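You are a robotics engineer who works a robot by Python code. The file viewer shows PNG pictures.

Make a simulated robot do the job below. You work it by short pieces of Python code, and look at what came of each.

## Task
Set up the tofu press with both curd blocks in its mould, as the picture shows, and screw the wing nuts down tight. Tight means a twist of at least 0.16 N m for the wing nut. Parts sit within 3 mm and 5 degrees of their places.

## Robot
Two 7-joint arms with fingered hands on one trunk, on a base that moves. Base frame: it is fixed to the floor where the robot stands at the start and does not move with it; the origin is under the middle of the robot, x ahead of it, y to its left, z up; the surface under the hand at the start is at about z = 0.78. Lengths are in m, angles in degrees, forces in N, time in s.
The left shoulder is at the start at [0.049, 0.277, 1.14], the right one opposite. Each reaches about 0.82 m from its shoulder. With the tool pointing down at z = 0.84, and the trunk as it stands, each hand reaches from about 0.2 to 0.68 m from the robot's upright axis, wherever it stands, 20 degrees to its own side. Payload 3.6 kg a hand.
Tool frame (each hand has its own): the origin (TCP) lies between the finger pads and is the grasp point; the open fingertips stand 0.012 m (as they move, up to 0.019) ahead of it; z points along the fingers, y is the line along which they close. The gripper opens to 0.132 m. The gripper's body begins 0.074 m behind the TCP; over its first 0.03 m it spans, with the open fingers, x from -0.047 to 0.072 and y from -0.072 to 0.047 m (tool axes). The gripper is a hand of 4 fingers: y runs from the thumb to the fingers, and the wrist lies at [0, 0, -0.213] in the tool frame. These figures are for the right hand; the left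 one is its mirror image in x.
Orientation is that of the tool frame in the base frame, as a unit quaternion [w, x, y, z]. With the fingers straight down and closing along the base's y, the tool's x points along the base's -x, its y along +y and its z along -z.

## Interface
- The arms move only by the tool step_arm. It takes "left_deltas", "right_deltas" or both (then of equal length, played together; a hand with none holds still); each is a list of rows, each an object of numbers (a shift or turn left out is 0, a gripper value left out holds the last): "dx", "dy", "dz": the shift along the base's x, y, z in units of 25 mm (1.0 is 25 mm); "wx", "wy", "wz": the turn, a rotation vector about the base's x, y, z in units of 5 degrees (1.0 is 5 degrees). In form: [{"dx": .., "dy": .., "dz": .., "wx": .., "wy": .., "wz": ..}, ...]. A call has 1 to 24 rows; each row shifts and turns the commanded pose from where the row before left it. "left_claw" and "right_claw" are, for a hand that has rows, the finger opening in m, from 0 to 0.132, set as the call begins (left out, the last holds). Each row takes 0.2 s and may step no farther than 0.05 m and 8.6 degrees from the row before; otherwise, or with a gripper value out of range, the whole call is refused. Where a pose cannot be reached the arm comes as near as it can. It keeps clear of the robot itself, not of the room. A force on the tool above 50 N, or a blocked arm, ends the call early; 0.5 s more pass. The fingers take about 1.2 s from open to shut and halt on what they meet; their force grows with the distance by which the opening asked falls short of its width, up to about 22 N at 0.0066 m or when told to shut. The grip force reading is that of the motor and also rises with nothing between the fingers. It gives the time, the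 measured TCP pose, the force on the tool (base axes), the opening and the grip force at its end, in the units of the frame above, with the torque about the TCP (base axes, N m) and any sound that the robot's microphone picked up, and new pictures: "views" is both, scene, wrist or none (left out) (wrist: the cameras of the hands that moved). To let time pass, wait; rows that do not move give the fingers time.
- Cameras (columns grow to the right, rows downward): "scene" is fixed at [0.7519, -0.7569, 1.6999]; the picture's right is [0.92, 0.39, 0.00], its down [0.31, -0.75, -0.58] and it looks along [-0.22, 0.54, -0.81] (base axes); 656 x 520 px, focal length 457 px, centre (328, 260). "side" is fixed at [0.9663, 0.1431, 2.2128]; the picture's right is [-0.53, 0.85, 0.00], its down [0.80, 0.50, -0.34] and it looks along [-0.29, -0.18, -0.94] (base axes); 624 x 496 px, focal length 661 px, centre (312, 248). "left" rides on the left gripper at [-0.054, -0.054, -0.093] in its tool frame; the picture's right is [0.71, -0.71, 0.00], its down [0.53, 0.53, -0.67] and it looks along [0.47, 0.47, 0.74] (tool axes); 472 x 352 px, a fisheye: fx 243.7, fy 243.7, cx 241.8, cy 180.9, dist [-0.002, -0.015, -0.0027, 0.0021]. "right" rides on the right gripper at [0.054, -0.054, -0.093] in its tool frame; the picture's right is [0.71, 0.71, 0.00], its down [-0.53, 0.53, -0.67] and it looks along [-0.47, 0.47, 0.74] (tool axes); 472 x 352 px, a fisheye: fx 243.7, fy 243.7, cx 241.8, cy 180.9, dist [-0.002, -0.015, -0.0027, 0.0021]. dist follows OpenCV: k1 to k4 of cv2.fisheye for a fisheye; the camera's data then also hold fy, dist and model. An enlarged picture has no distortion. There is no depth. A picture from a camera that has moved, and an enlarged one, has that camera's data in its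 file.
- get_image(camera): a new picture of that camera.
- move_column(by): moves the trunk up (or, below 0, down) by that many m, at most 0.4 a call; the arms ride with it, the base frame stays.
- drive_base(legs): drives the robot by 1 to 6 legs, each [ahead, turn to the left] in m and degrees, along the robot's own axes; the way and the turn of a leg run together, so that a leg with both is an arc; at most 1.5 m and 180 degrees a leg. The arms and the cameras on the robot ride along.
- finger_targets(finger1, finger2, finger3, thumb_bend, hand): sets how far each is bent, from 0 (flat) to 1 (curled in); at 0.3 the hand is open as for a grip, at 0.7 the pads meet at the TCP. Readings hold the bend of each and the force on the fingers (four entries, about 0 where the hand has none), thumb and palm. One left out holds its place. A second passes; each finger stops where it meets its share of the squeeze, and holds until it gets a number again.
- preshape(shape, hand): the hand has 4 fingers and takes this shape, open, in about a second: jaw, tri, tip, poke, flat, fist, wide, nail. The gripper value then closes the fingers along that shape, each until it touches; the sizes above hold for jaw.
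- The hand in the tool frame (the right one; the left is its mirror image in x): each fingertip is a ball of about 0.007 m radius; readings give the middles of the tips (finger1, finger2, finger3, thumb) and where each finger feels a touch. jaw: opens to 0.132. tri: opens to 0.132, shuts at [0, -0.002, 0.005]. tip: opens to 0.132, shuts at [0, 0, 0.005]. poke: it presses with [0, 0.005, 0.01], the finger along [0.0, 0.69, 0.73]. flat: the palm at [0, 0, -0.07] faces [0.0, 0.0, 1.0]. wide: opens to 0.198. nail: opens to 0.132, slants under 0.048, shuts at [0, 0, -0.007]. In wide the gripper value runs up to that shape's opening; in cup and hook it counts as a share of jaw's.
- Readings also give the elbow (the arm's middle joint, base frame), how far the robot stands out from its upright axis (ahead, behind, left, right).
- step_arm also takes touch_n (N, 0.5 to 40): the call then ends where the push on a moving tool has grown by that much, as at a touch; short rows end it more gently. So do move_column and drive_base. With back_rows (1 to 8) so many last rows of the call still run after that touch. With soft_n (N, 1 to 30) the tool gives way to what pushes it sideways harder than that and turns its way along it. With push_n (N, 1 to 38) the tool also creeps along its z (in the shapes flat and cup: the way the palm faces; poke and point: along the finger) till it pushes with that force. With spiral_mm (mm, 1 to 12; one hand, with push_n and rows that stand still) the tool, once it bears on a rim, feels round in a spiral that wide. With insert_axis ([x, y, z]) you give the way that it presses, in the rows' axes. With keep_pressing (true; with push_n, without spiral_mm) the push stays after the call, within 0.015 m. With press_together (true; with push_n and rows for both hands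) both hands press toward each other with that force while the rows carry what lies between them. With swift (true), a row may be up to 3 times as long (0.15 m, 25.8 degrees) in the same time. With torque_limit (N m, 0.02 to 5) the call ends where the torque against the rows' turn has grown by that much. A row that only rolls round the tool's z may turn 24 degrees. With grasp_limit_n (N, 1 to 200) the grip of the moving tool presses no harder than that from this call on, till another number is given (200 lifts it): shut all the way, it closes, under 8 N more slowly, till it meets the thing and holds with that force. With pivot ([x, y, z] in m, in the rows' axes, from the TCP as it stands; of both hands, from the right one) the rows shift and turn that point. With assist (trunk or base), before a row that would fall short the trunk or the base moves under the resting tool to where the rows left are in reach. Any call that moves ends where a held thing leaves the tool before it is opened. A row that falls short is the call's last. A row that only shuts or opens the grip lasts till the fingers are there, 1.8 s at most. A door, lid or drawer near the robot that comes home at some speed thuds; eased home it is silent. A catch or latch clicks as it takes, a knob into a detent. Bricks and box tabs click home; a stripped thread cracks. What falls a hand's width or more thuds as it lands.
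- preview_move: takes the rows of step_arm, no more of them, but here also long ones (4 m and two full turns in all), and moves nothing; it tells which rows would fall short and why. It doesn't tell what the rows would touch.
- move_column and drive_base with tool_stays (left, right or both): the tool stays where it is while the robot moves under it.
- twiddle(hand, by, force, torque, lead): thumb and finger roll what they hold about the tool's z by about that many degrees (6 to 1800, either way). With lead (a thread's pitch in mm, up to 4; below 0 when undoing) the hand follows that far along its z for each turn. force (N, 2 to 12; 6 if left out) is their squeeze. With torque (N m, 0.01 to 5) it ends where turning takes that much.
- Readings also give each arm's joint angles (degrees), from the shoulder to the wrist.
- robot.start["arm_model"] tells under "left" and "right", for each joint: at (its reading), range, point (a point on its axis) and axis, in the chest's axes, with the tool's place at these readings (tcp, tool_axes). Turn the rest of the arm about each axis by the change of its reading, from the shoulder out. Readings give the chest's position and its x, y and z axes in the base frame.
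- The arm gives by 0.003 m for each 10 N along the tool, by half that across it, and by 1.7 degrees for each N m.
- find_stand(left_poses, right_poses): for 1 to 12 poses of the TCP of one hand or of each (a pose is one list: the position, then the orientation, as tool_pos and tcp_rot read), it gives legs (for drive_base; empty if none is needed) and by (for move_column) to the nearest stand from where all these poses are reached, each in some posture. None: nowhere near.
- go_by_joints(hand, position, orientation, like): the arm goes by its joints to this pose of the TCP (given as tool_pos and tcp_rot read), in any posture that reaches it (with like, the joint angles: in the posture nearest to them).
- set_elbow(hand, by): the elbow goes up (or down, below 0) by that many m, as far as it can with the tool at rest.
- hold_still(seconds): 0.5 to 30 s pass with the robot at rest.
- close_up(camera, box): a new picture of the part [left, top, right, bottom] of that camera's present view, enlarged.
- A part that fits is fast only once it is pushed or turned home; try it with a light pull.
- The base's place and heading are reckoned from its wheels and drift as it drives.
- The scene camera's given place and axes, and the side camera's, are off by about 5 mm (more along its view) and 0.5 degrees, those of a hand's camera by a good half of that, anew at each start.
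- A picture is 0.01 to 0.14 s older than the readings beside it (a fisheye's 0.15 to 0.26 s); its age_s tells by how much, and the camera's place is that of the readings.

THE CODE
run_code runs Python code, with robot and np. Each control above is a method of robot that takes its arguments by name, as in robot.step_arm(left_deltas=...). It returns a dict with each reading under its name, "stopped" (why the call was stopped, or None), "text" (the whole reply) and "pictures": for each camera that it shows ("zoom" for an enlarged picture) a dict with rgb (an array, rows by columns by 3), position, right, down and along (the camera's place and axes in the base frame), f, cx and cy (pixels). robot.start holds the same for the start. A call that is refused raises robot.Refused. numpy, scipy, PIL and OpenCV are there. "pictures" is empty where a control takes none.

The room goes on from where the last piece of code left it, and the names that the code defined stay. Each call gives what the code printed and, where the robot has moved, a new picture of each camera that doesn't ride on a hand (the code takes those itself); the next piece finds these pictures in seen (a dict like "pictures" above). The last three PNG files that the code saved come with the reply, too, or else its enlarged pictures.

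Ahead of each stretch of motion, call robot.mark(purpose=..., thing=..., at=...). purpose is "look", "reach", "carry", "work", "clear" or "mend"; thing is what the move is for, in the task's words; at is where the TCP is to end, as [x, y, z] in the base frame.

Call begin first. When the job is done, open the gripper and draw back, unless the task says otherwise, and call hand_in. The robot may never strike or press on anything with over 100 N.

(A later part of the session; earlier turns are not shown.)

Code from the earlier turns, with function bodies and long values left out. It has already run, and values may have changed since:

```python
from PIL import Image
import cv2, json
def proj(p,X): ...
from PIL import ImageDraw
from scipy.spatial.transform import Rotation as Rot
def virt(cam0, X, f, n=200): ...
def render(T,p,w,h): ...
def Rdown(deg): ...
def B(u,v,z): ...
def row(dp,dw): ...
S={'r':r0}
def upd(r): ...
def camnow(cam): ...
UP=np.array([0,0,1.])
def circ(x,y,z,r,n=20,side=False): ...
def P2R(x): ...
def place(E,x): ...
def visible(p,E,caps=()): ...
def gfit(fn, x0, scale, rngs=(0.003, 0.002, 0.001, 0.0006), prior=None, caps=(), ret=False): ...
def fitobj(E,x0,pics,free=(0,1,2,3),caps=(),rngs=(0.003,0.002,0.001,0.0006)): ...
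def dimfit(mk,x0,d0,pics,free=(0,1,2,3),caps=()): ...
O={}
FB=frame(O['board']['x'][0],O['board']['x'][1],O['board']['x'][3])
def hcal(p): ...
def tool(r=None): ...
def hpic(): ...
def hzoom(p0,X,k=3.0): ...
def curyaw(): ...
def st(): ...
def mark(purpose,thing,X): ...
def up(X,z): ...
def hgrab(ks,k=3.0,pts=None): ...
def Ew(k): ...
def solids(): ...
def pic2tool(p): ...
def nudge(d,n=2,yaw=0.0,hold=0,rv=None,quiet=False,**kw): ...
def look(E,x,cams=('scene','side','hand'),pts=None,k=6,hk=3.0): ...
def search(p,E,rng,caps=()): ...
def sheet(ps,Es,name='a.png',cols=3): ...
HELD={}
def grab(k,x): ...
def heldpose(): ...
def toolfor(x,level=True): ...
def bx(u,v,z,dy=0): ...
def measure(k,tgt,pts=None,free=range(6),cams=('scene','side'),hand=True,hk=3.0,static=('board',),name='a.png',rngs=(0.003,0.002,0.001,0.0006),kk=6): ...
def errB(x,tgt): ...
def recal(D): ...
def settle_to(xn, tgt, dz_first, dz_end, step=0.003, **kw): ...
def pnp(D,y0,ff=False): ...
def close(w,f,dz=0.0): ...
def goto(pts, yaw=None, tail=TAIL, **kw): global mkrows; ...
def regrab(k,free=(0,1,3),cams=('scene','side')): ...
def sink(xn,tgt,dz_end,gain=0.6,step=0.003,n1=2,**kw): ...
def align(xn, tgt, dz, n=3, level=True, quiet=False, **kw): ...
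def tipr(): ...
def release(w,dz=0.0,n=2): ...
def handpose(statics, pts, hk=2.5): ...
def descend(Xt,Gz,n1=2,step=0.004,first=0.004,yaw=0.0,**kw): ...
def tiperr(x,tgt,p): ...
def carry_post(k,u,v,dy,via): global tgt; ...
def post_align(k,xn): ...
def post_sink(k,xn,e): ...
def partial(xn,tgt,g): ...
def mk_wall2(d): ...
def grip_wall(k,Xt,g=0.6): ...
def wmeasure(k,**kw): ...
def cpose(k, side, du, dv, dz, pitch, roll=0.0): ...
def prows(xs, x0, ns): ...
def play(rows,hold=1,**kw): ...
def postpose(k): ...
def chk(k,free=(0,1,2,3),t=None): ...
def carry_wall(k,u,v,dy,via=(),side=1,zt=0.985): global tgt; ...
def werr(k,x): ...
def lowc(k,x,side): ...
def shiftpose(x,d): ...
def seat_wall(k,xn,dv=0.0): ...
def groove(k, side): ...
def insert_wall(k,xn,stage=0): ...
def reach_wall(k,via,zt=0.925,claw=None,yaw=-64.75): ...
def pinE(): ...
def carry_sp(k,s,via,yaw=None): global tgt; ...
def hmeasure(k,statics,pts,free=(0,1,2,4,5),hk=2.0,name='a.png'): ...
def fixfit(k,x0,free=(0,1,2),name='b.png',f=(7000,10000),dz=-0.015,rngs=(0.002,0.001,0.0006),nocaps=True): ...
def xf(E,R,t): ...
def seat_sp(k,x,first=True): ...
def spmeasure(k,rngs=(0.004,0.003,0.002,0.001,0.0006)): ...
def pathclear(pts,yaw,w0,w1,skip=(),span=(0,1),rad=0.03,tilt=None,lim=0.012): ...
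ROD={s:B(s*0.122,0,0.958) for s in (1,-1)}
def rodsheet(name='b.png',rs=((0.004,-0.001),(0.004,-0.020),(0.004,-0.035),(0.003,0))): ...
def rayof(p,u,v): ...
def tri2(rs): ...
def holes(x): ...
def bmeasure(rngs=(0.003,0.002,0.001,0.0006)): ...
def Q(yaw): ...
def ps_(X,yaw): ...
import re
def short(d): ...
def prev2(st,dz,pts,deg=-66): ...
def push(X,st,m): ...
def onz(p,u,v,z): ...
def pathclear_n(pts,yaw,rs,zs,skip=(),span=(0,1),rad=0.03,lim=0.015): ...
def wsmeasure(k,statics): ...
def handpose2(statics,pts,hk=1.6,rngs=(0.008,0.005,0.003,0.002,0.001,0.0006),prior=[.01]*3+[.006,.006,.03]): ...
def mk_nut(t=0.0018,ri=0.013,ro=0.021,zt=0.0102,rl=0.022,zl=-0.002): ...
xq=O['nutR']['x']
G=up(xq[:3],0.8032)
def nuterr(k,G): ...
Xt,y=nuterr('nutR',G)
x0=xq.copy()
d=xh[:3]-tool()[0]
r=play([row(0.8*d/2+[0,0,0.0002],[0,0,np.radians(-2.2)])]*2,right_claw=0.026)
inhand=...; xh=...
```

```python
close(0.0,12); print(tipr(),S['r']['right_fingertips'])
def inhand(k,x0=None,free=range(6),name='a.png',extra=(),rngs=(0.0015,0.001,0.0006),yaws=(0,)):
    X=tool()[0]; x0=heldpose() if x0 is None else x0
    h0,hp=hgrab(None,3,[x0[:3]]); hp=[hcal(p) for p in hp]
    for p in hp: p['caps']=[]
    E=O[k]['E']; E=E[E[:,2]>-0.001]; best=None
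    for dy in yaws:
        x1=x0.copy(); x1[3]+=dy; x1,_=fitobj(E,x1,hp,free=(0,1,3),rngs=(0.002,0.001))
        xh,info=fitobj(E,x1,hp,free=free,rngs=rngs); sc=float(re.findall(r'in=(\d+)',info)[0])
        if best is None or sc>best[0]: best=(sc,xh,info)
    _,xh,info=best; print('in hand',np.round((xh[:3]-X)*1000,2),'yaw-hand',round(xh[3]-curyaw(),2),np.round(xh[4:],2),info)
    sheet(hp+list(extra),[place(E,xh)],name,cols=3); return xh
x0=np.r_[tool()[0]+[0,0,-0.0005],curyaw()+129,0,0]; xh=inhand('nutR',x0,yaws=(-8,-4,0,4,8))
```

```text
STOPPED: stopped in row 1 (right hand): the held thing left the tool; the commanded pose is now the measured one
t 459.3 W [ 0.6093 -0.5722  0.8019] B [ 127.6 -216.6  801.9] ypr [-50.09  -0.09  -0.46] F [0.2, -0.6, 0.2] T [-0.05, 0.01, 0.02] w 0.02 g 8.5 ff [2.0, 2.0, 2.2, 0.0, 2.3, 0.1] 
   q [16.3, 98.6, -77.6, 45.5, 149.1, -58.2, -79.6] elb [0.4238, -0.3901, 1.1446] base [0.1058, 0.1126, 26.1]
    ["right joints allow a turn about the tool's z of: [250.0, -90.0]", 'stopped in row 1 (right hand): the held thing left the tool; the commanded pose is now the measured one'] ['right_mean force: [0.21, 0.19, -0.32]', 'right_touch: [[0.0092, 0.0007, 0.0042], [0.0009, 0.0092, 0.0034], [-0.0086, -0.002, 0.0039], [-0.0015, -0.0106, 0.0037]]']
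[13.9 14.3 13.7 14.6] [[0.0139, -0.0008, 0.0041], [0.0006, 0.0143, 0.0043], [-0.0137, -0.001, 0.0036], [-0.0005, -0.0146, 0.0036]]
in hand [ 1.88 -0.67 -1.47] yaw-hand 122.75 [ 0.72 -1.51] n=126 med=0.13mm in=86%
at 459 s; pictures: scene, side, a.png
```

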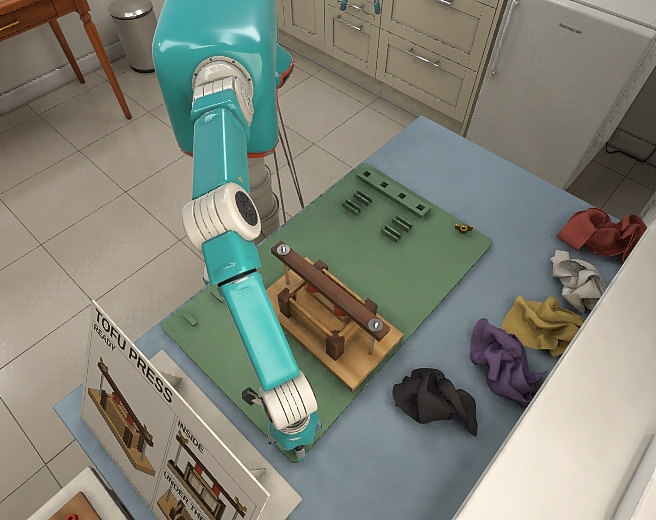

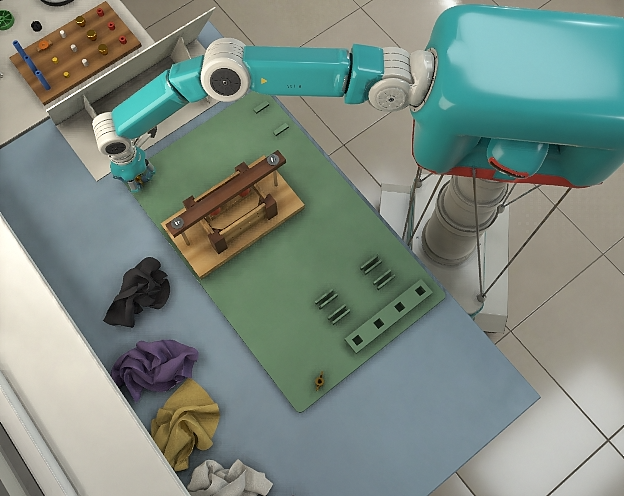

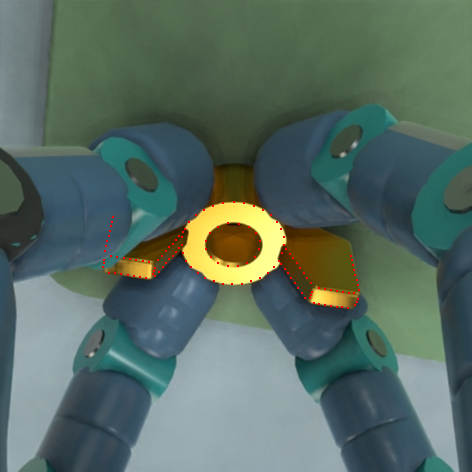

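```python
close(0.0,12); print(tipr(),S['r']['right_fingertips'])
xh=inhand('nutR',xh,yaws=(-4,0,4))
```

```text
t 460.2 W [ 0.6093 -0.5721  0.8016] B [ 127.5 -216.6  801.6] ypr [-50.09  -0.09  -0.46] F [-0.2, -0.3, 0.5] T [0.03, -0.01, 0.01] w 0.0207 g 9.7 ff [5.4, 5.4, 5.7, 0.0, 5.9, 0.0] 
   q [16.3, 98.6, -77.6, 45.4, 149.1, -58.2, -79.6] elb [0.4227, -0.39, 1.1445] base [0.1058, 0.1126, 26.1]
    ["right joints allow a turn about the tool's z of: [250.0, -90.0]"] ['right_mean force: [0.12, 0.01, -0.13]', 'right_touch: [[0.0078, 0.0016, 0.0034], [0.0001, 0.0088, 0.0034], [-0.0086, -0.0008, 0.0024], [-0.001, -0.0091, 0.0031]]']
[12.6 12.8 12.5 13. ] [[0.0126, -0.0004, 0.0034], [0.0006, 0.0128, 0.0035], [-0.0125, 0.0003, 0.0025], [0.0004, -0.013, 0.0044]]
in hand [ 1.84 -0.81 -0.31] yaw-hand 122.15 [ 1.03 -2.24] n=124 med=0.12mm in=77%
at 460 s; pictures: scene, side, a.png
```

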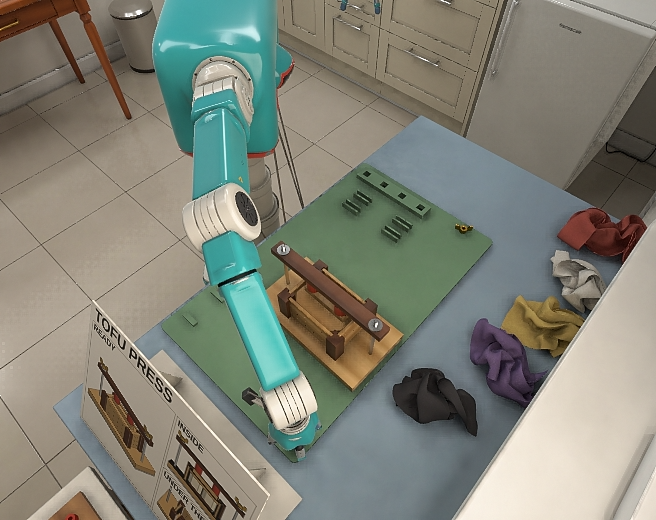

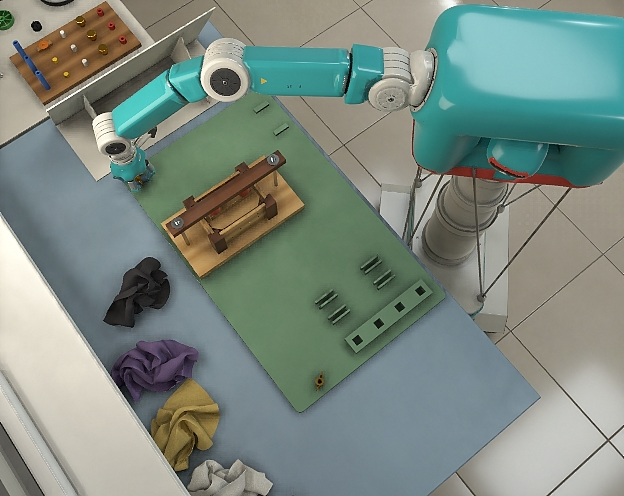

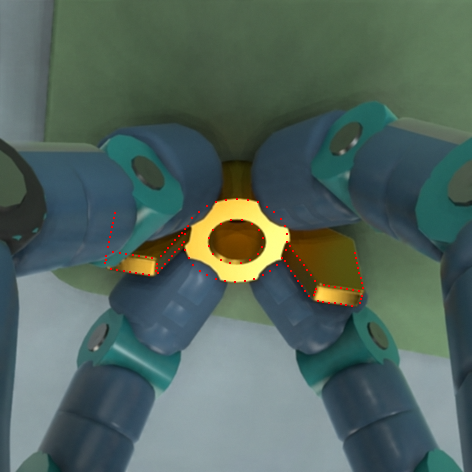

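```python
X0=tool()[0]; x=np.r_[X0+[0,0,-0.0005],xh[3],0,0]; grab('nutR',x); HELD['R']=Rdown(curyaw()).T@P2R(x)
ZT=0.9593; ZSEAT=0.9437+0.0118
tgt=np.r_[up(ROD[1],ZSEAT),70+HELD['dy'],0,0]
Xh=up(ROD[1],ZT+0.005+0.0123)
pts=[X0+[0,0.003,0.05],B(0.125,-0.12,0.985),up(Xh,0.998),Xh]
m=pathclear(pts,70,0.018,0.018,skip=('nutR','wing'),span=(0.15,0.9)); assert m>3
mark('carry','wing nut',up(ROD[1],ZT+0.011))
goto(pts,yaw=70,span=(0.15,0.9),step=0.03,tail=[0.006,0.004,0.003,0.002])
def nutmeasure(k,statics=('bar','P2','P4','P1','P3','board'),x0=None):
    X,R=tool(); x0=heldpose() if x0 is None else x0
    h0,hp=hgrab(None,1.6,[x0[:3]-[0,0,0.02]]); base=[hcal(p) for p in hp]; Es=np.vstack([Ew(q) for q in statics])
    def mv(p,y):
        q=dict(p); Q=Rot.from_rotvec(y[3:]).as_matrix(); q['position']=X+Q@(p['position']-X)+y[:3]
        for a in ('right','down','along'): q[a]=Q@p[a]
        return q
    y,info=gfit(lambda y:[(mv(p,y),Es) for p in base],np.zeros(6),[.001]*3+[.003]*3,rngs=(0.003,0.002,0.001,0.0006),prior=[.002]*3+[.004]*3)
    pz=hzoom(h0,x0[:3],3.0); pz['caps']=[]; pz=mv(hcal(pz),y); E=O[k]['E']; E=E[E[:,2]>-0.001]
    x1=x0.copy(); x1[:3]+=y[:3]; x1,_=fitobj(E,x1,[pz],free=(0,1,3),rngs=(0.002,0.001)); xa,info2=fitobj(E,x1,[pz],free=(0,1,2,3),rngs=(0.001,0.0006))
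    print('pred',errB(x0,tgt)); print('cam shift',np.round(y[:3]*1000,2),np.round(np.degrees(y[3:]),2),info); print('hand',errB(xa,tgt),info2)
    sheet([mv(p,y) for p in base]+[pz],[Es,place(E,xa)],'a.png'); return xa
xa=nutmeasure('nutR'); xb_=fixfit('nutR',xa,free=(0,1,2,3),dz=-0.003,f=(9000,13000))
```

```text
{'rod': (10.0, 'tip4', 41, 42)}
t 466.4 W [ 0.6839 -0.3669  0.9746] B [124.    1.8 974.6] ypr [70.07  0.    0.  ] F [-0.6, 0.1, -0.6] T [-0.04, -0.02, 0.03] w 0.0209 g 8.3 ff [3.3, 5.7, 5.5, 0.0, 6.3, 0.1] 
   q [32.5, 115.5, -50.4, 83.1, 117.2, -76.2, -152.3] elb [0.4017, -0.3758, 1.2438] base [0.1058, 0.1126, 26.1]
    ["right joints allow a turn about the tool's z of: [320.0, -20.0]"] ['right_touch: [[0.0092, 0.001, 0.0038], [-0.0003, 0.0079, 0.0034], [-0.0075, -0.0011, 0.003], [-0.0002, -0.0099, 0.0029]]']
   err [ 2.1  1.5 -2. ]
pred du,dv,dz=2.09 1.51 18.58 mm  dyaw 0.07 pitch 0.00 roll 0.00
cam shift [-0.43  0.16 -0.08] [ 0.28 -0.06 -0.13] n=477 med=0.16mm in=66%
hand du,dv,dz=1.04 0.94 18.63 mm  dyaw 1.46 pitch 0.00 roll 0.00 n=124 med=0.18mm in=66%
fixed du,dv,dz=0.64 0.85 19.53 mm  dyaw -0.72 pitch 0.00 roll 0.00 n=200 med=0.23mm in=62%
at 466 s; pictures: scene, side, a.png, b.png
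```

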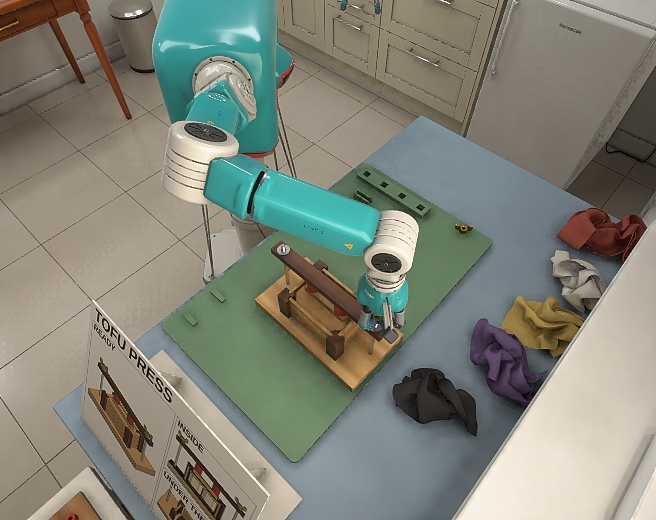

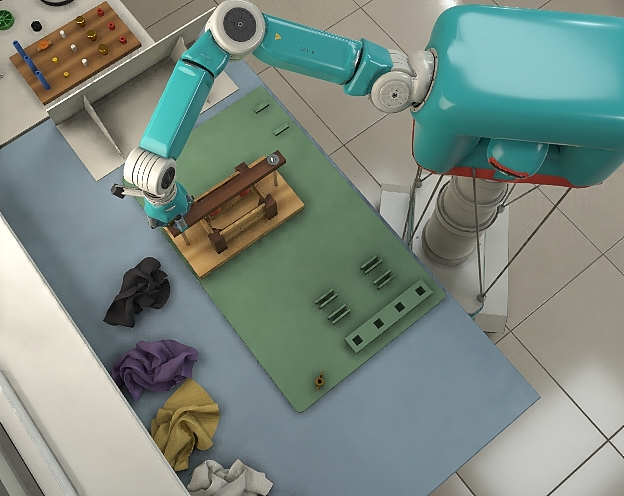

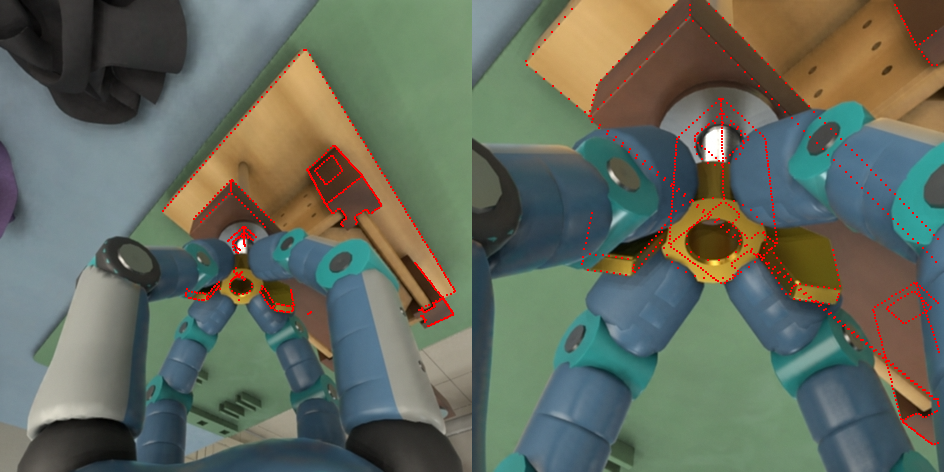

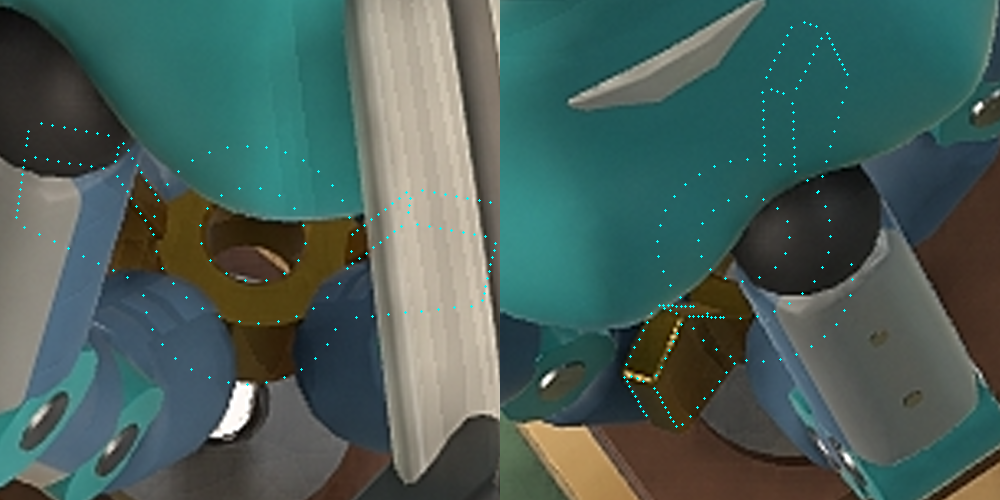

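```python
def nut_tilt(k,x0,name='a.png'):
    h0=hpic(); pz=hzoom(h0,x0[:3]+[0,0,0.004],5.5); pz['caps']=[]; pz=hcal(pz)
    E=O[k]['E']; rr=np.hypot(E[:,0],E[:,1]); E=E[((E[:,2]>0.0095))|((abs(E[:,2])<1e-6)&(rr<0.006))|((E[:,2]>0.002)&(rr<0.014))]
    x1,_=fitobj(E,x0,[pz],free=(0,1,3),rngs=(0.002,0.001)); out=[]
    for free in ((0,1,2,3),range(6)):
        x,info=fitobj(E,x1,[pz],free=free,rngs=(0.001,0.0006,0.0004)); R=P2R(x); print(errB(x,tgt),info,'axis in B',np.round(np.degrees([R[:,2]@FB[1],R[:,2]@FB[2]]),2)); out.append(x)
    ims=[]
    for x in out:
        im=Image.fromarray(pz['rgb']).resize((pz['rgb'].shape[1]*3//2,pz['rgb'].shape[0]*3//2),Image.BICUBIC); d=ImageDraw.Draw(im)
        for u_,v_ in proj(pz,place(E,x)[:,:3]): d.ellipse([1.5*u_-1,1.5*v_-1,1.5*u_+1,1.5*v_+1],fill=(255,0,0))
        ims.append(im)
    sh=Image.new('RGB',(ims[0].width*2,ims[0].height)); [sh.paste(im,(i*im.width,0)) for i,im in enumerate(ims)]; sh.save(name); return out[1]
xt_=nut_tilt('nutR',xa)
```

```text
du,dv,dz=1.94 0.46 19.44 mm  dyaw 1.52 pitch 0.00 roll 0.00 n=74 med=0.13mm in=84% axis in B [0. 0.]
du,dv,dz=2.92 -0.09 21.14 mm  dyaw -2.73 pitch 4.51 roll -3.90 n=72 med=0.05mm in=89% axis in B [-1.91 -5.63]
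at 466 s; pictures: a.png
```

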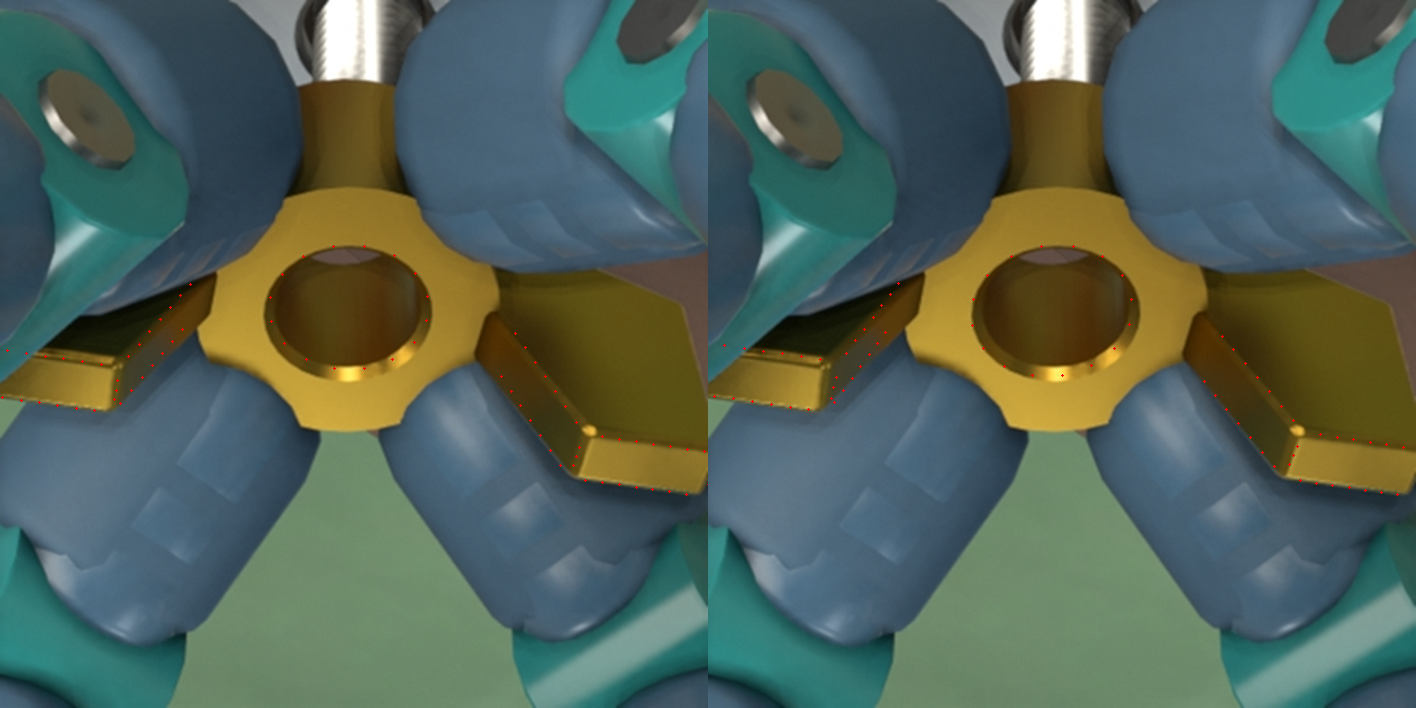

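```python
def segn(a,b,n1,n2,n):
    a=np.array(a,float); b=np.array(b,float); t=(b-a)/np.linalg.norm(b-a); s=np.linspace(0.12,0.88,n)[:,None]
    return np.hstack([a+(b-a)*s,np.tile(t,(n,1)),np.tile(n1,(n,1)),np.tile(n2,(n,1))])
def mk_nut2(d):
    t,ri,ro,zt,rh,rb,hb,zl=d
    E=[circ(0,0,0,rb,48),circ(0,0,0,rh,28),circ(0,0,-hb,rb,48,True)]
    for s in (1,-1):
        ex=np.array([s,0,0.]); ns=(UP*0.4-ex)/1.08
        for q in (1,-1):
            ey=np.array([0,q,0.]); P=lambda r_,z_:np.array([s*r_,q*t,z_])
            E+=[segn(P(ri,zt),P(ro,zt),UP,ey,7),segn(P(0.0087,0),P(ri,zt),ns,ey,7),segn(P(ro,zt),P(ro,zl),ex,ey,7),segn(P(ro,zl),P(0.0095,-0.0095),ey,ey,7)]
        E+=[segn([s*ro,-t,zt],[s*ro,t,zt],UP,ex,4),segn([s*ri,-t,zt],[s*ri,t,zt],UP,ns,4)]
    return np.vstack(E)
d0=[0.0017,0.013,0.021,0.0102,0.0048,0.0089,0.0118,-0.0025]
ps=look(None,O['nutL']['x'],cams=('scene','side'))+look(None,O['nutL']['x'],cams=('scene','side'))
xL,dN,info=dimfit(mk_nut2,O['nutL']['x'],d0,ps); print(xL,np.round(dN*1000,2),info)
NE=mk_nut2(dN)
def brassmask(p,Ew_,rad=0.0007):
    rgb=p['rgb'].astype(float); brass=(rgb[...,0]>rgb[...,2]*1.5+8)&(rgb[...,1]>rgb[...,2]*1.45+5)&(rgb[...,1]>0.66*rgb[...,0]); blue=(rgb[...,2]>rgb[...,0]+6)
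    uv=proj(p,Ew_[:,:3]); s=p['f']/np.linalg.norm(Ew_[:,:3].mean(0)-p['position'])*rad; k=int(2*round(s)+1); ker=np.ones((k,k),np.uint8)
    b1=cv2.dilate(brass.astype(np.uint8),ker); b2=cv2.dilate(cv2.erode(blue.astype(np.uint8),np.ones((3,3),np.uint8)),ker)
    ij=np.clip(np.round(uv).astype(int),0,[rgb.shape[1]-1,rgb.shape[0]-1]); return (b1[ij[:,1],ij[:,0]]>0)&(b2[ij[:,1],ij[:,0]]==0)
import cv2
def nutfull(k,x0,statics=('bar','P2','P4','P1','P3','board'),name='a.png',free=range(6),cams=('hand','scene','side')):
    X,R=tool(); h0,hp=hgrab(None,1.6,[x0[:3]-[0,0,0.02]]); base=[hcal(p) for p in hp]; Es=np.vstack([Ew(q) for q in statics])
    def mv(p,y):
        q=dict(p); Q=Rot.from_rotvec(y[3:]).as_matrix(); q['position']=X+Q@(p['position']-X)+y[:3]
        for a in ('right','down','along'): q[a]=Q@p[a]
        return q
    y,info=gfit(lambda y:[(mv(p,y),Es) for p in base],np.zeros(6),[.001]*3+[.003]*3,rngs=(0.003,0.002,0.001,0.0006),prior=[.002]*3+[.004]*3)
    pz=hzoom(h0,x0[:3]+[0,0,0.003],4.5); pz['caps']=[]; pz=mv(hcal(pz),y); pz['cam']='hand'
    ps=[pz]+look(None,x0,cams=('scene','side')); ps=[p for p in ps if p['cam'] in cams]
    for p in ps: p['caps']=[]
    x=x0.copy(); free=list(free); sc=np.array([.001,.001,.001,1,1,1])[free]
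    for rngs in ((0.0015,0.001),(0.0006,0.0004)):
        ms=[brassmask(p,place(NE,x),0.0009 if rngs[0]>0.001 else 0.0005) for p in ps]; use=[(p,m) for p,m in zip(ps,ms) if m.sum()>5]
        def fn(z):
            xx=x.copy(); xx[free]=z[:len(free)]; E=place(NE,xx); out=[]
            for p,m in use:
                if p['cam']=='hand': p=dict(p,position=p['position']+z[-3:])
                out.append((p,E[m]))
            return out
        z,info2=gfit(fn,np.r_[x[free],0,0,0],np.r_[sc,[.001]*3],rngs,prior=np.r_[sc*10,[.0004]*3]); x[free]=z[:len(free)]
    R=P2R(x); bt=x[:3]+R@[0,0,-0.0118]-up(tgt[:3],ZT)
    print(errB(x,tgt),info2,'axis in B',np.round(np.degrees([R[:,2]@FB[1],R[:,2]@FB[2]]),2),'bottom-rodtop',np.round(np.array([bt@FB[1],bt@FB[2],bt[2]])*1000,2),'hc',np.round(z[-3:]*1000,2))
    ims=[]
    for p,m in use:
        if p['cam']=='hand': q=dict(p,position=p['position']+z[-3:]); im=Image.fromarray(p['rgb'])
        else: q=virt(camnow(p['cam']),x[:3],8000 if p['cam']=='scene' else 12000,472); im=Image.fromarray(render([p],q,472,472))
        d=ImageDraw.Draw(im); E=place(NE,x)[m]; E=E[visible(dict(q,rgb=np.zeros((472,472,3))),E)]
        for u_,v_ in proj(q,E[:,:3]): d.ellipse([u_-1,v_-1,u_+1,v_+1],fill=(255,0,0))
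        ims.append(im)
    sh=Image.new('RGB',(472*len(ims),472)); [sh.paste(im,(i*472,0)) for i,im in enumerate(ims)]; sh.save(name); return x
x0=xb_.copy(); x0[4:]=xt_[4:]*0.6; xn=nutfull('nutR',x0)
```

```text
[ 0.7821  0.044   0.8012 15.4271  0.      0.    ] [ 1.91 13.06 20.77  9.61  4.65  8.94 11.88 -3.37] n=817 med=0.08mm in=81%
du,dv,dz=0.69 0.85 19.45 mm  dyaw -1.68 pitch 2.16 roll -1.97 n=183 med=0.13mm in=77% axis in B [-0.82 -2.81] bottom-rodtop [0.86 1.43 3.87] hc [-0.41  0.82 -1.  ]
at 466 s; pictures: a.png
```

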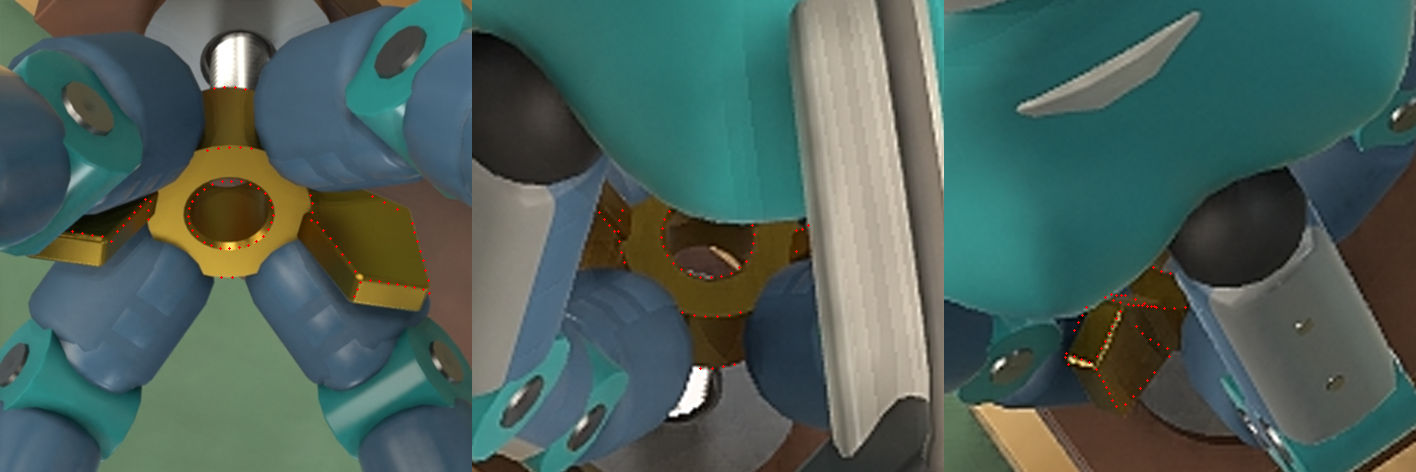

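```python
O['nutR']['E']=NE; O['nutL']['E']=NE; O['nutL']['x']=xL
def nbot(x): return x[:3]+P2R(x)@[0,0,-0.0118]-up(tgt[:3],ZT)
grab('nutR',xn); b=nbot(xn)
x1=xn.copy(); x1[:2]-=0.8*b[:2]; x1[2]-=b[2]-0.0015
r=play(prows([x1],xn,[2]),hold=2); x0=heldpose(); x0[:2]=(x0[:2]+x1[:2])/2; xn=nutfull('nutR',x0); grab('nutR',xn); b=nbot(xn)
if np.linalg.norm(b[:2])<0.0009:
    mark('work','wing nut',up(ROD[1],ZT+0.009))
    r=play([row([-0.5*b[0],-0.5*b[1],-0.001],[0,0,0])]+[row([0,0,-0.001],[0,0,0])]*7,touch_n=2.5)
    xn=nutfull('nutR',heldpose()); grab('nutR',xn)
```

```text
t 467.3 W [ 0.6822 -0.3676  0.9729] B [122.6   0.5 972.9] ypr [70.07  0.    0.  ] F [-0.2, 1.0, 0.2] T [-0.02, 0.03, 0.0] w 0.0209 g 8.6 ff [3.2, 5.6, 5.6, 0.0, 6.2, 0.0] 
   q [32.3, 115.6, -50.7, 83.3, 117.4, -75.6, -152.5] elb [0.4, -0.3757, 1.2459] base [0.1058, 0.1126, 26.1]
    ["right joints allow a turn about the tool's z of: [320.0, -20.0]"] ['right_mean force: [0.15, -0.17, -0.45]', 'right_touch: [[0.0093, 0.0009, 0.0037], [0.0006, 0.0081, 0.0025], [-0.0072, -0.0012, 0.003], [-0.0016, -0.0091, 0.0032]]']
du,dv,dz=0.41 -0.31 17.72 mm  dyaw -1.48 pitch 2.35 roll -2.57 n=184 med=0.11mm in=79% axis in B [-0.65 -3.42] bottom-rodtop [0.54 0.4  2.15] hc [-0.88  1.29 -1.52]
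t 469.3 W [ 0.6828 -0.3679  0.9658] B [123.3   0.5 965.8] ypr [70.07  0.    0.  ] F [-0.8, 0.6, 0.0] T [0.02, -0.01, 0.03] w 0.0207 g 8.6 ff [3.0, 5.8, 5.8, 0.0, 6.2, 0.0] 
   q [31.8, 115.3, -51.3, 83.5, 117.4, -74.5, -152.5] elb [0.4031, -0.3755, 1.2421] base [0.1058, 0.1126, 26.1]
    ["right joints allow a turn about the tool's z of: [320.0, -20.0]"] ['right_touch: [[0.0087, 0.0013, 0.0031], [-0.0005, 0.0082, 0.003], [-0.0082, -0.0008, 0.003], [-0.0018, -0.0099, 0.0029]]']
du,dv,dz=0.19 -1.07 10.48 mm  dyaw -1.58 pitch 2.24 roll -2.96 n=190 med=0.12mm in=81% axis in B [-0.36 -3.69] bottom-rodtop [ 0.27 -0.31 -5.09] hc [-1.14  1.2  -2.64]
at 469 s; pictures: scene, side, a.png
```

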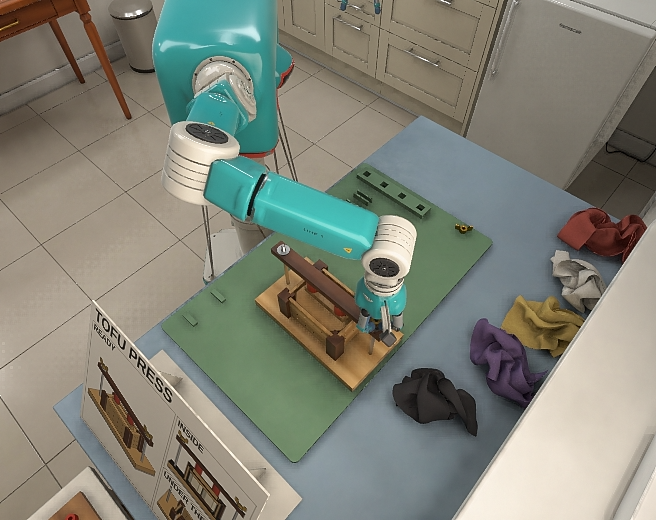

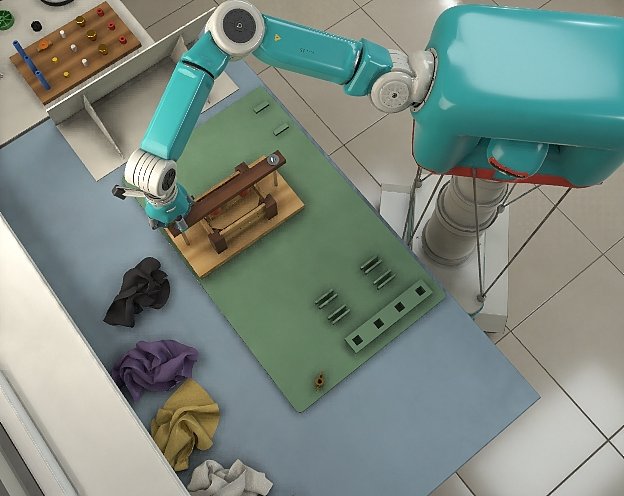

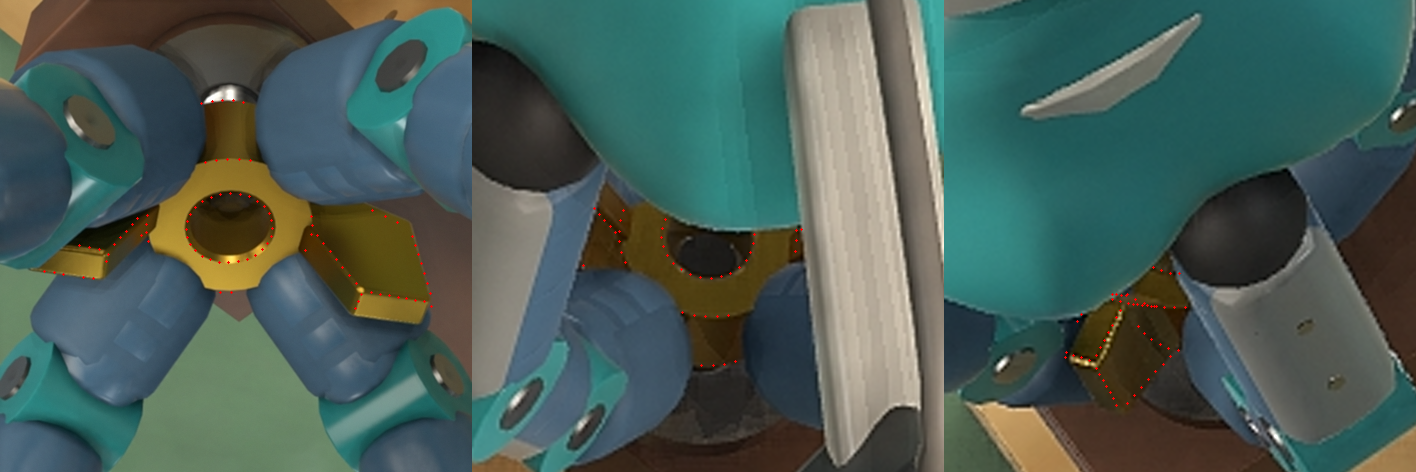

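```python
r=play([row([0,0,-0.001],[0,0,0])]*8,touch_n=2.5)
xn=nutfull('nutR',heldpose()); grab('nutR',xn)
```

```text
STOPPED: stopped in row 6 (right hand): the force on the tool changed by as much as was asked; the commanded pose now lies on the row's line, as far along as the tool got
t 470.9 W [ 0.6815 -0.3674  0.9602] B [121.9   0.5 960.2] ypr [70.07  0.    0.  ] F [1.1, 2.2, -0.9] T [-0.02, 0.0, -0.04] w 0.0222 g 11.1 ff [6.1, 8.9, 8.9, 0.0, 9.8, 0.1] 
   q [31.5, 115.2, -51.7, 84.0, 117.3, -73.6, -152.3] elb [0.4002, -0.3765, 1.2448] base [0.1058, 0.1126, 26.1]
    ["right joints allow a turn about the tool's z of: [320.0, -20.0]", "stopped in row 6 (right hand): the force on the tool changed by as much as was asked; the commanded pose now lies on the row's line, as far along as the tool got"] ['right_touch: [[0.0093, 0.0011, 0.0029], [-0.0004, 0.0076, 0.003], [-0.0082, -0.0006, 0.0016], [-0.001, -0.0092, 0.0032]]']
du,dv,dz=-0.37 0.01 5.95 mm  dyaw -1.88 pitch 1.79 roll 0.38 n=176 med=0.15mm in=77% axis in B [-1.73 -0.6 ] bottom-rodtop [-0.01  0.13 -9.64] hc [-0.53  1.02 -1.23]
at 471 s; pictures: scene, side, a.png
```

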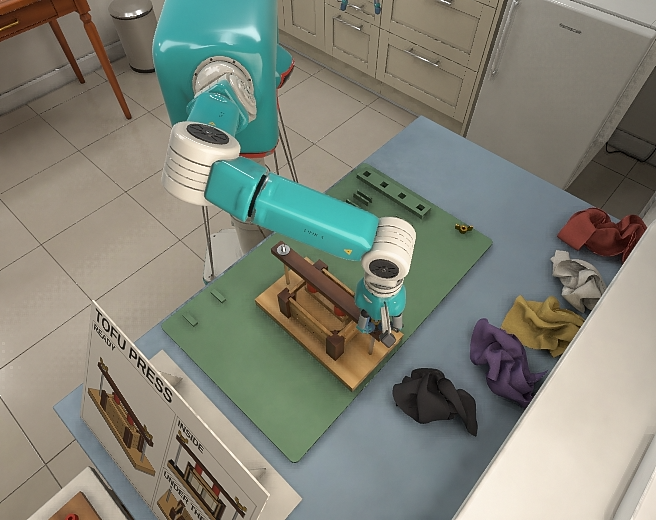

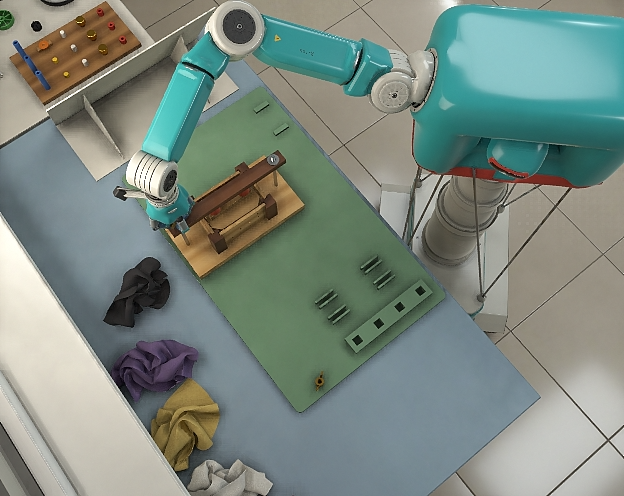

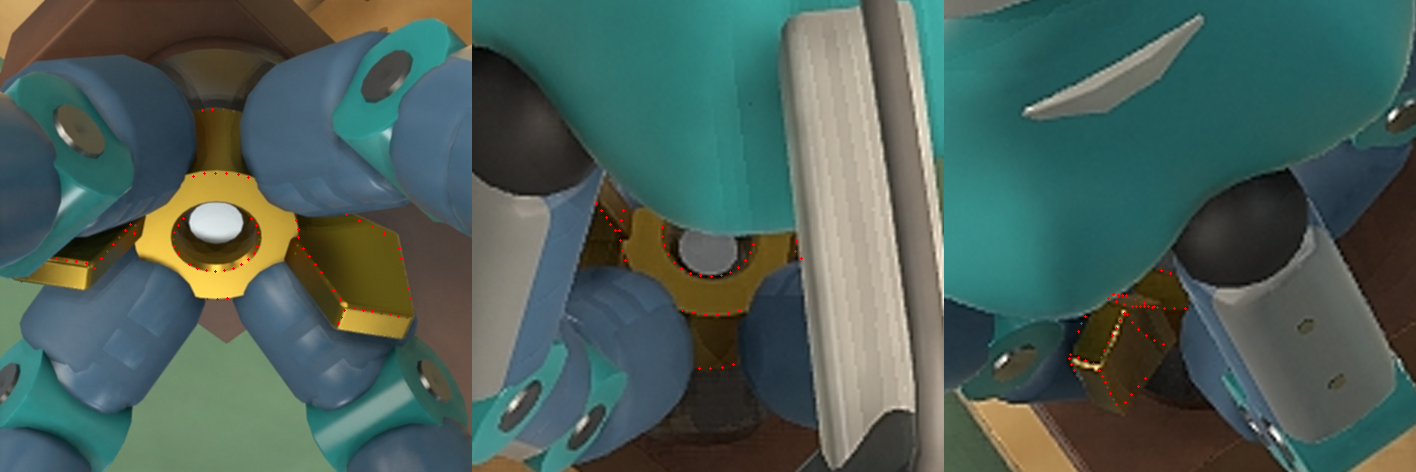

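```python
def rollrows(total,step=22.0,first=None,dz=0.0):
    n=int(np.ceil(abs(total)/step)); return [row([0,0,dz/n],[0,0,np.radians(total/n)])]*n
def q7(): return S['r']['right_joint angles'][6]
def turn(rows,hold=0,**kw):
    a=q7(); y0=curyaw(); r=upd(robot.step_arm(right_deltas=rows+[{'dx':0.0}]*hold,**kw)); S['yaw']=y0-(q7()-a); curyaw(); st(); print('   turned',round(curyaw()-y0,1),[l for l in r['text'].split('\n') if 'sound' in l or 'click' in l or 'crack' in l]); return r
z0=xn[2]; rows=[row([0.0001,0.0003,0],[0,0,np.radians(-8)])]+rollrows(-304)
print(robot.preview_move(right_deltas=rows)['text'].split('\n')[0])
r=turn(rows,push_n=2,torque_limit=0.12)
xn=nutfull('nutR',heldpose()); grab('nutR',xn); print('sank',(z0-xn[2])*1000)
```

```text
every row is in reach
t 474.7 W [ 0.6811 -0.3683  0.9593] B [121.9  -0.5 959.3] ypr [-242.14    0.16    0.04] F [2.4, -0.2, 2.2] T [-0.03, -0.02, 0.02] w 0.0208 g 12.2 ff [6.8, 8.8, 9.0, 0.0, 11.0, 0.1] 
   q [18.8, 116.1, -41.0, 83.5, 119.5, -72.1, 159.2] elb [0.4025, -0.3749, 1.2481] base [0.1058, 0.1126, 26.1]
    ["right joints allow a turn about the tool's z of: [10.0, -330.0]"] ['right_touch: [[0.0091, 0.0008, 0.0036], [-0.0018, 0.0071, 0.0023], [-0.0085, -0.0014, 0.0033], [0.0002, -0.0098, 0.0035]]']
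   turned -312.2 []
du,dv,dz=0.14 -0.30 6.34 mm  dyaw 49.58 pitch 0.29 roll 0.37 n=201 med=0.11mm in=83% axis in B [-0.41 -0.24] bottom-rodtop [ 0.23 -0.25 -9.26] hc [-0.22  0.14  0.66]
sank -0.38516439154112625
at 475 s; pictures: scene, side, a.png
```

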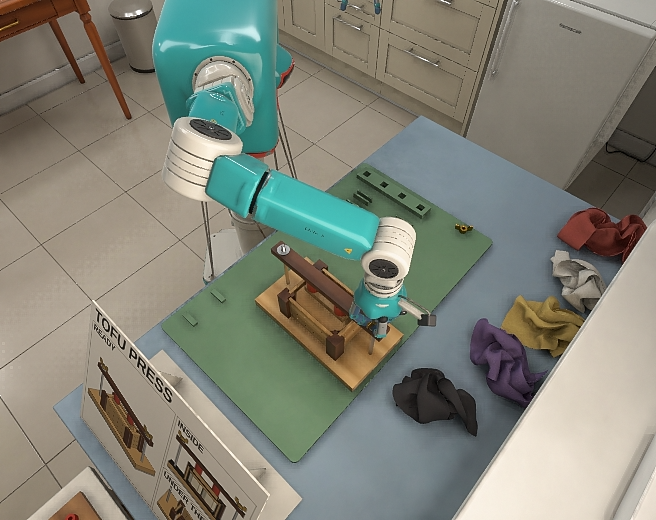

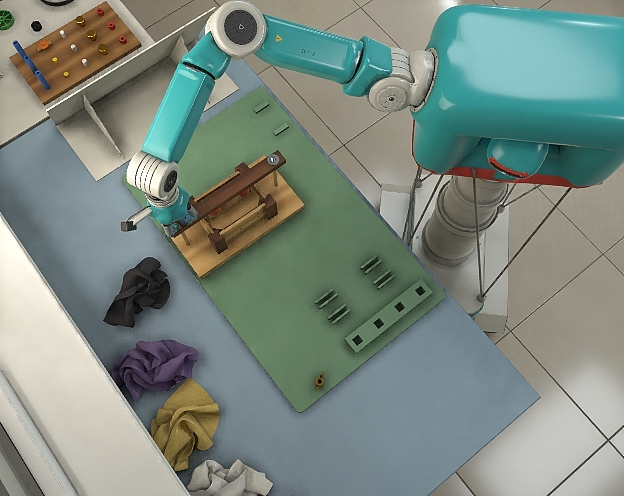

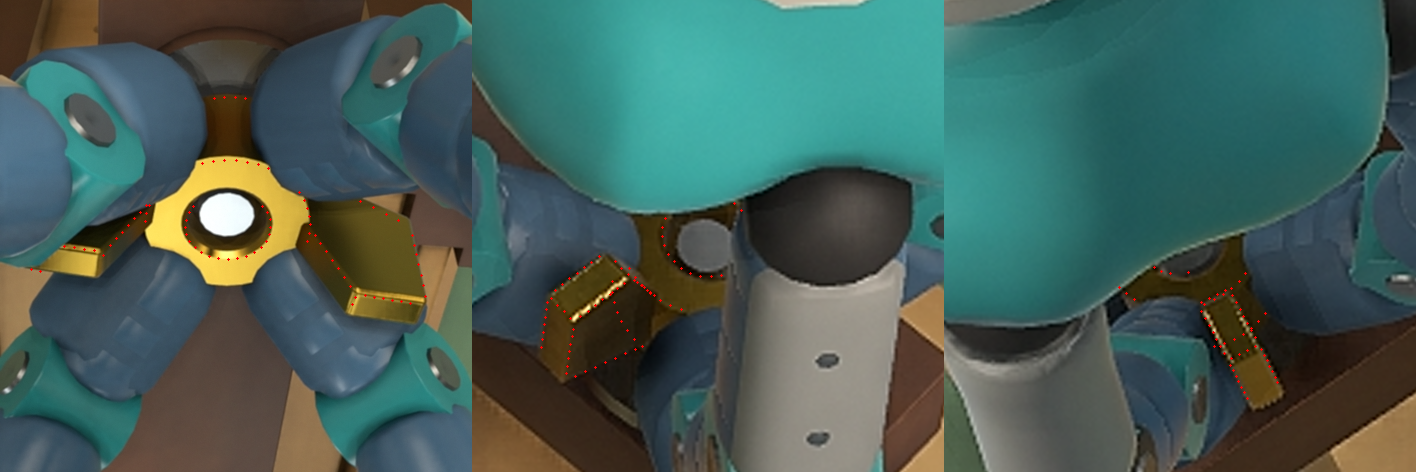

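```python
RF=0.060; ZN=0.9604
def tipw(i):
    X,R=tool(); return X+R@np.array(S['r']['right_fingertips'][i])
def hd(a): return np.array([np.cos(np.radians(a)),np.sin(np.radians(a)),0])
HELD.clear(); yw=curyaw(); fh=yw-90
Xg=up(ROD[1],ZN+0.0055+0.005)+0.021*hd(fh-50)-RF*hd(fh); X0=tool()[0]; d=Xg-X0; print(d)
mark('work','wing nut',Xg)
lat=np.array([d[0],d[1],0]); rows=[{'dx':0.0},row([0,0,0.3*d[2]],[0,0,0])]+[row(lat*a+[0,0,d[2]*b],[0,0,0]) for a,b in ((0.15,0.4),(0.3,0.3),(0.3,0),(0.18,0),(0.07,0))]
r=play(rows,right_claw=2*RF-0.013); print(r['right_fingertips'],np.round((tipw(3)-ROD[1])*1000,1))
def nutfix(k,x0,yaws=(0,),name='a.png',free=(0,1,2,3)):
    ps=look(None,x0,cams=('scene','side'),pts=[x0[:3]]); best=None
    for p in ps: p['caps']=[]
    for dy in yaws:
        x=x0.copy(); x[3]+=dy; fr=list(free); sc=np.array([.001,.001,.001,1,1,1])[fr]
        try:
            for rngs in ((0.002,0.001),(0.0006,0.0004)):
                use=[(p,m) for p,m in ((p,brassmask(p,place(NE,x),0.0012 if rngs[0]>0.001 else 0.0005)) for p in ps) if m.sum()>5]
                def fn(z):
                    xx=x.copy(); xx[fr]=z; E=place(NE,xx); return [(p,E[m]) for p,m in use]
                z,info=gfit(fn,x[fr],sc,rngs); x[fr]=z
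        except Exception as e: continue
        n_,in_=[float(a) for a in re.findall(r'n=(\d+).*in=(\d+)',info)[0]]
        if best is None or n_*in_>best[0]: best=(n_*in_,x,info,use)
    _,x,info,use=best; print(k,errB(x,tgt),'heading',round(x[3],1),info); ims=[]
    for p,m in use:
        q=virt(camnow(p['cam']),x[:3],7000 if p['cam']=='scene' else 10500,500); im=Image.fromarray(render([p],q,500,500)); d=ImageDraw.Draw(im); E=place(NE,x)[m]; E=E[visible(dict(q,rgb=np.zeros((500,500,3))),E)]
        for u_,v_ in proj(q,E[:,:3]): d.ellipse([u_-1,v_-1,u_+1,v_+1],fill=(255,0,0))
        for i in range(4):
            u_,v_=proj(q,tipw(i)); rr=q['f']*0.007/((tipw(i)-q['position'])@q['along']); d.ellipse([u_-rr,v_-rr,u_+rr,v_+rr],outline=(255,255,0))
        ims.append(im)
    sh=Image.new('RGB',(500*len(ims),500)); [sh.paste(im,(i*500,0)) for i,im in enumerate(ims)]; sh.save(name); return x
x0=np.r_[up(ROD[1],ZN),xn[3],0,0]; xN=nutfix('nutR',x0,yaws=(-8,0,8))
```

```text
[-0.0333 -0.0352  0.0116]
t 477.9 W [ 0.6474 -0.4023  0.9717] B [102.6 -44.3 971.7] ypr [-241.99    0.      0.  ] F [1.0, -0.7, -0.3] T [-0.02, -0.01, -0.03] w 0.1057 g 0.0 ff [0.0, 0.0, 0.0, 0.0, 0.0, 0.0] 
   q [19.1, 125.2, -52.4, 86.2, 130.3, -65.8, 149.1] elb [0.378, -0.3666, 1.2845] base [0.1058, 0.1126, 26.1]
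    ["right joints allow a turn about the tool's z of: [40.0, -320.0]"] []
[[0.0597, -0.0001, 0.0047], [-0.0007, 0.0594, 0.0057], [-0.0593, -0.0002, 0.0048], [0.0005, -0.0596, 0.005]] [18.9 -7.2  7.4]
nutR du,dv,dz=-0.04 -0.10 5.18 mm  dyaw 48.98 pitch 0.00 roll 0.00 heading -118.9 n=269 med=0.10mm in=78%
at 478 s; pictures: scene, side, a.png
```

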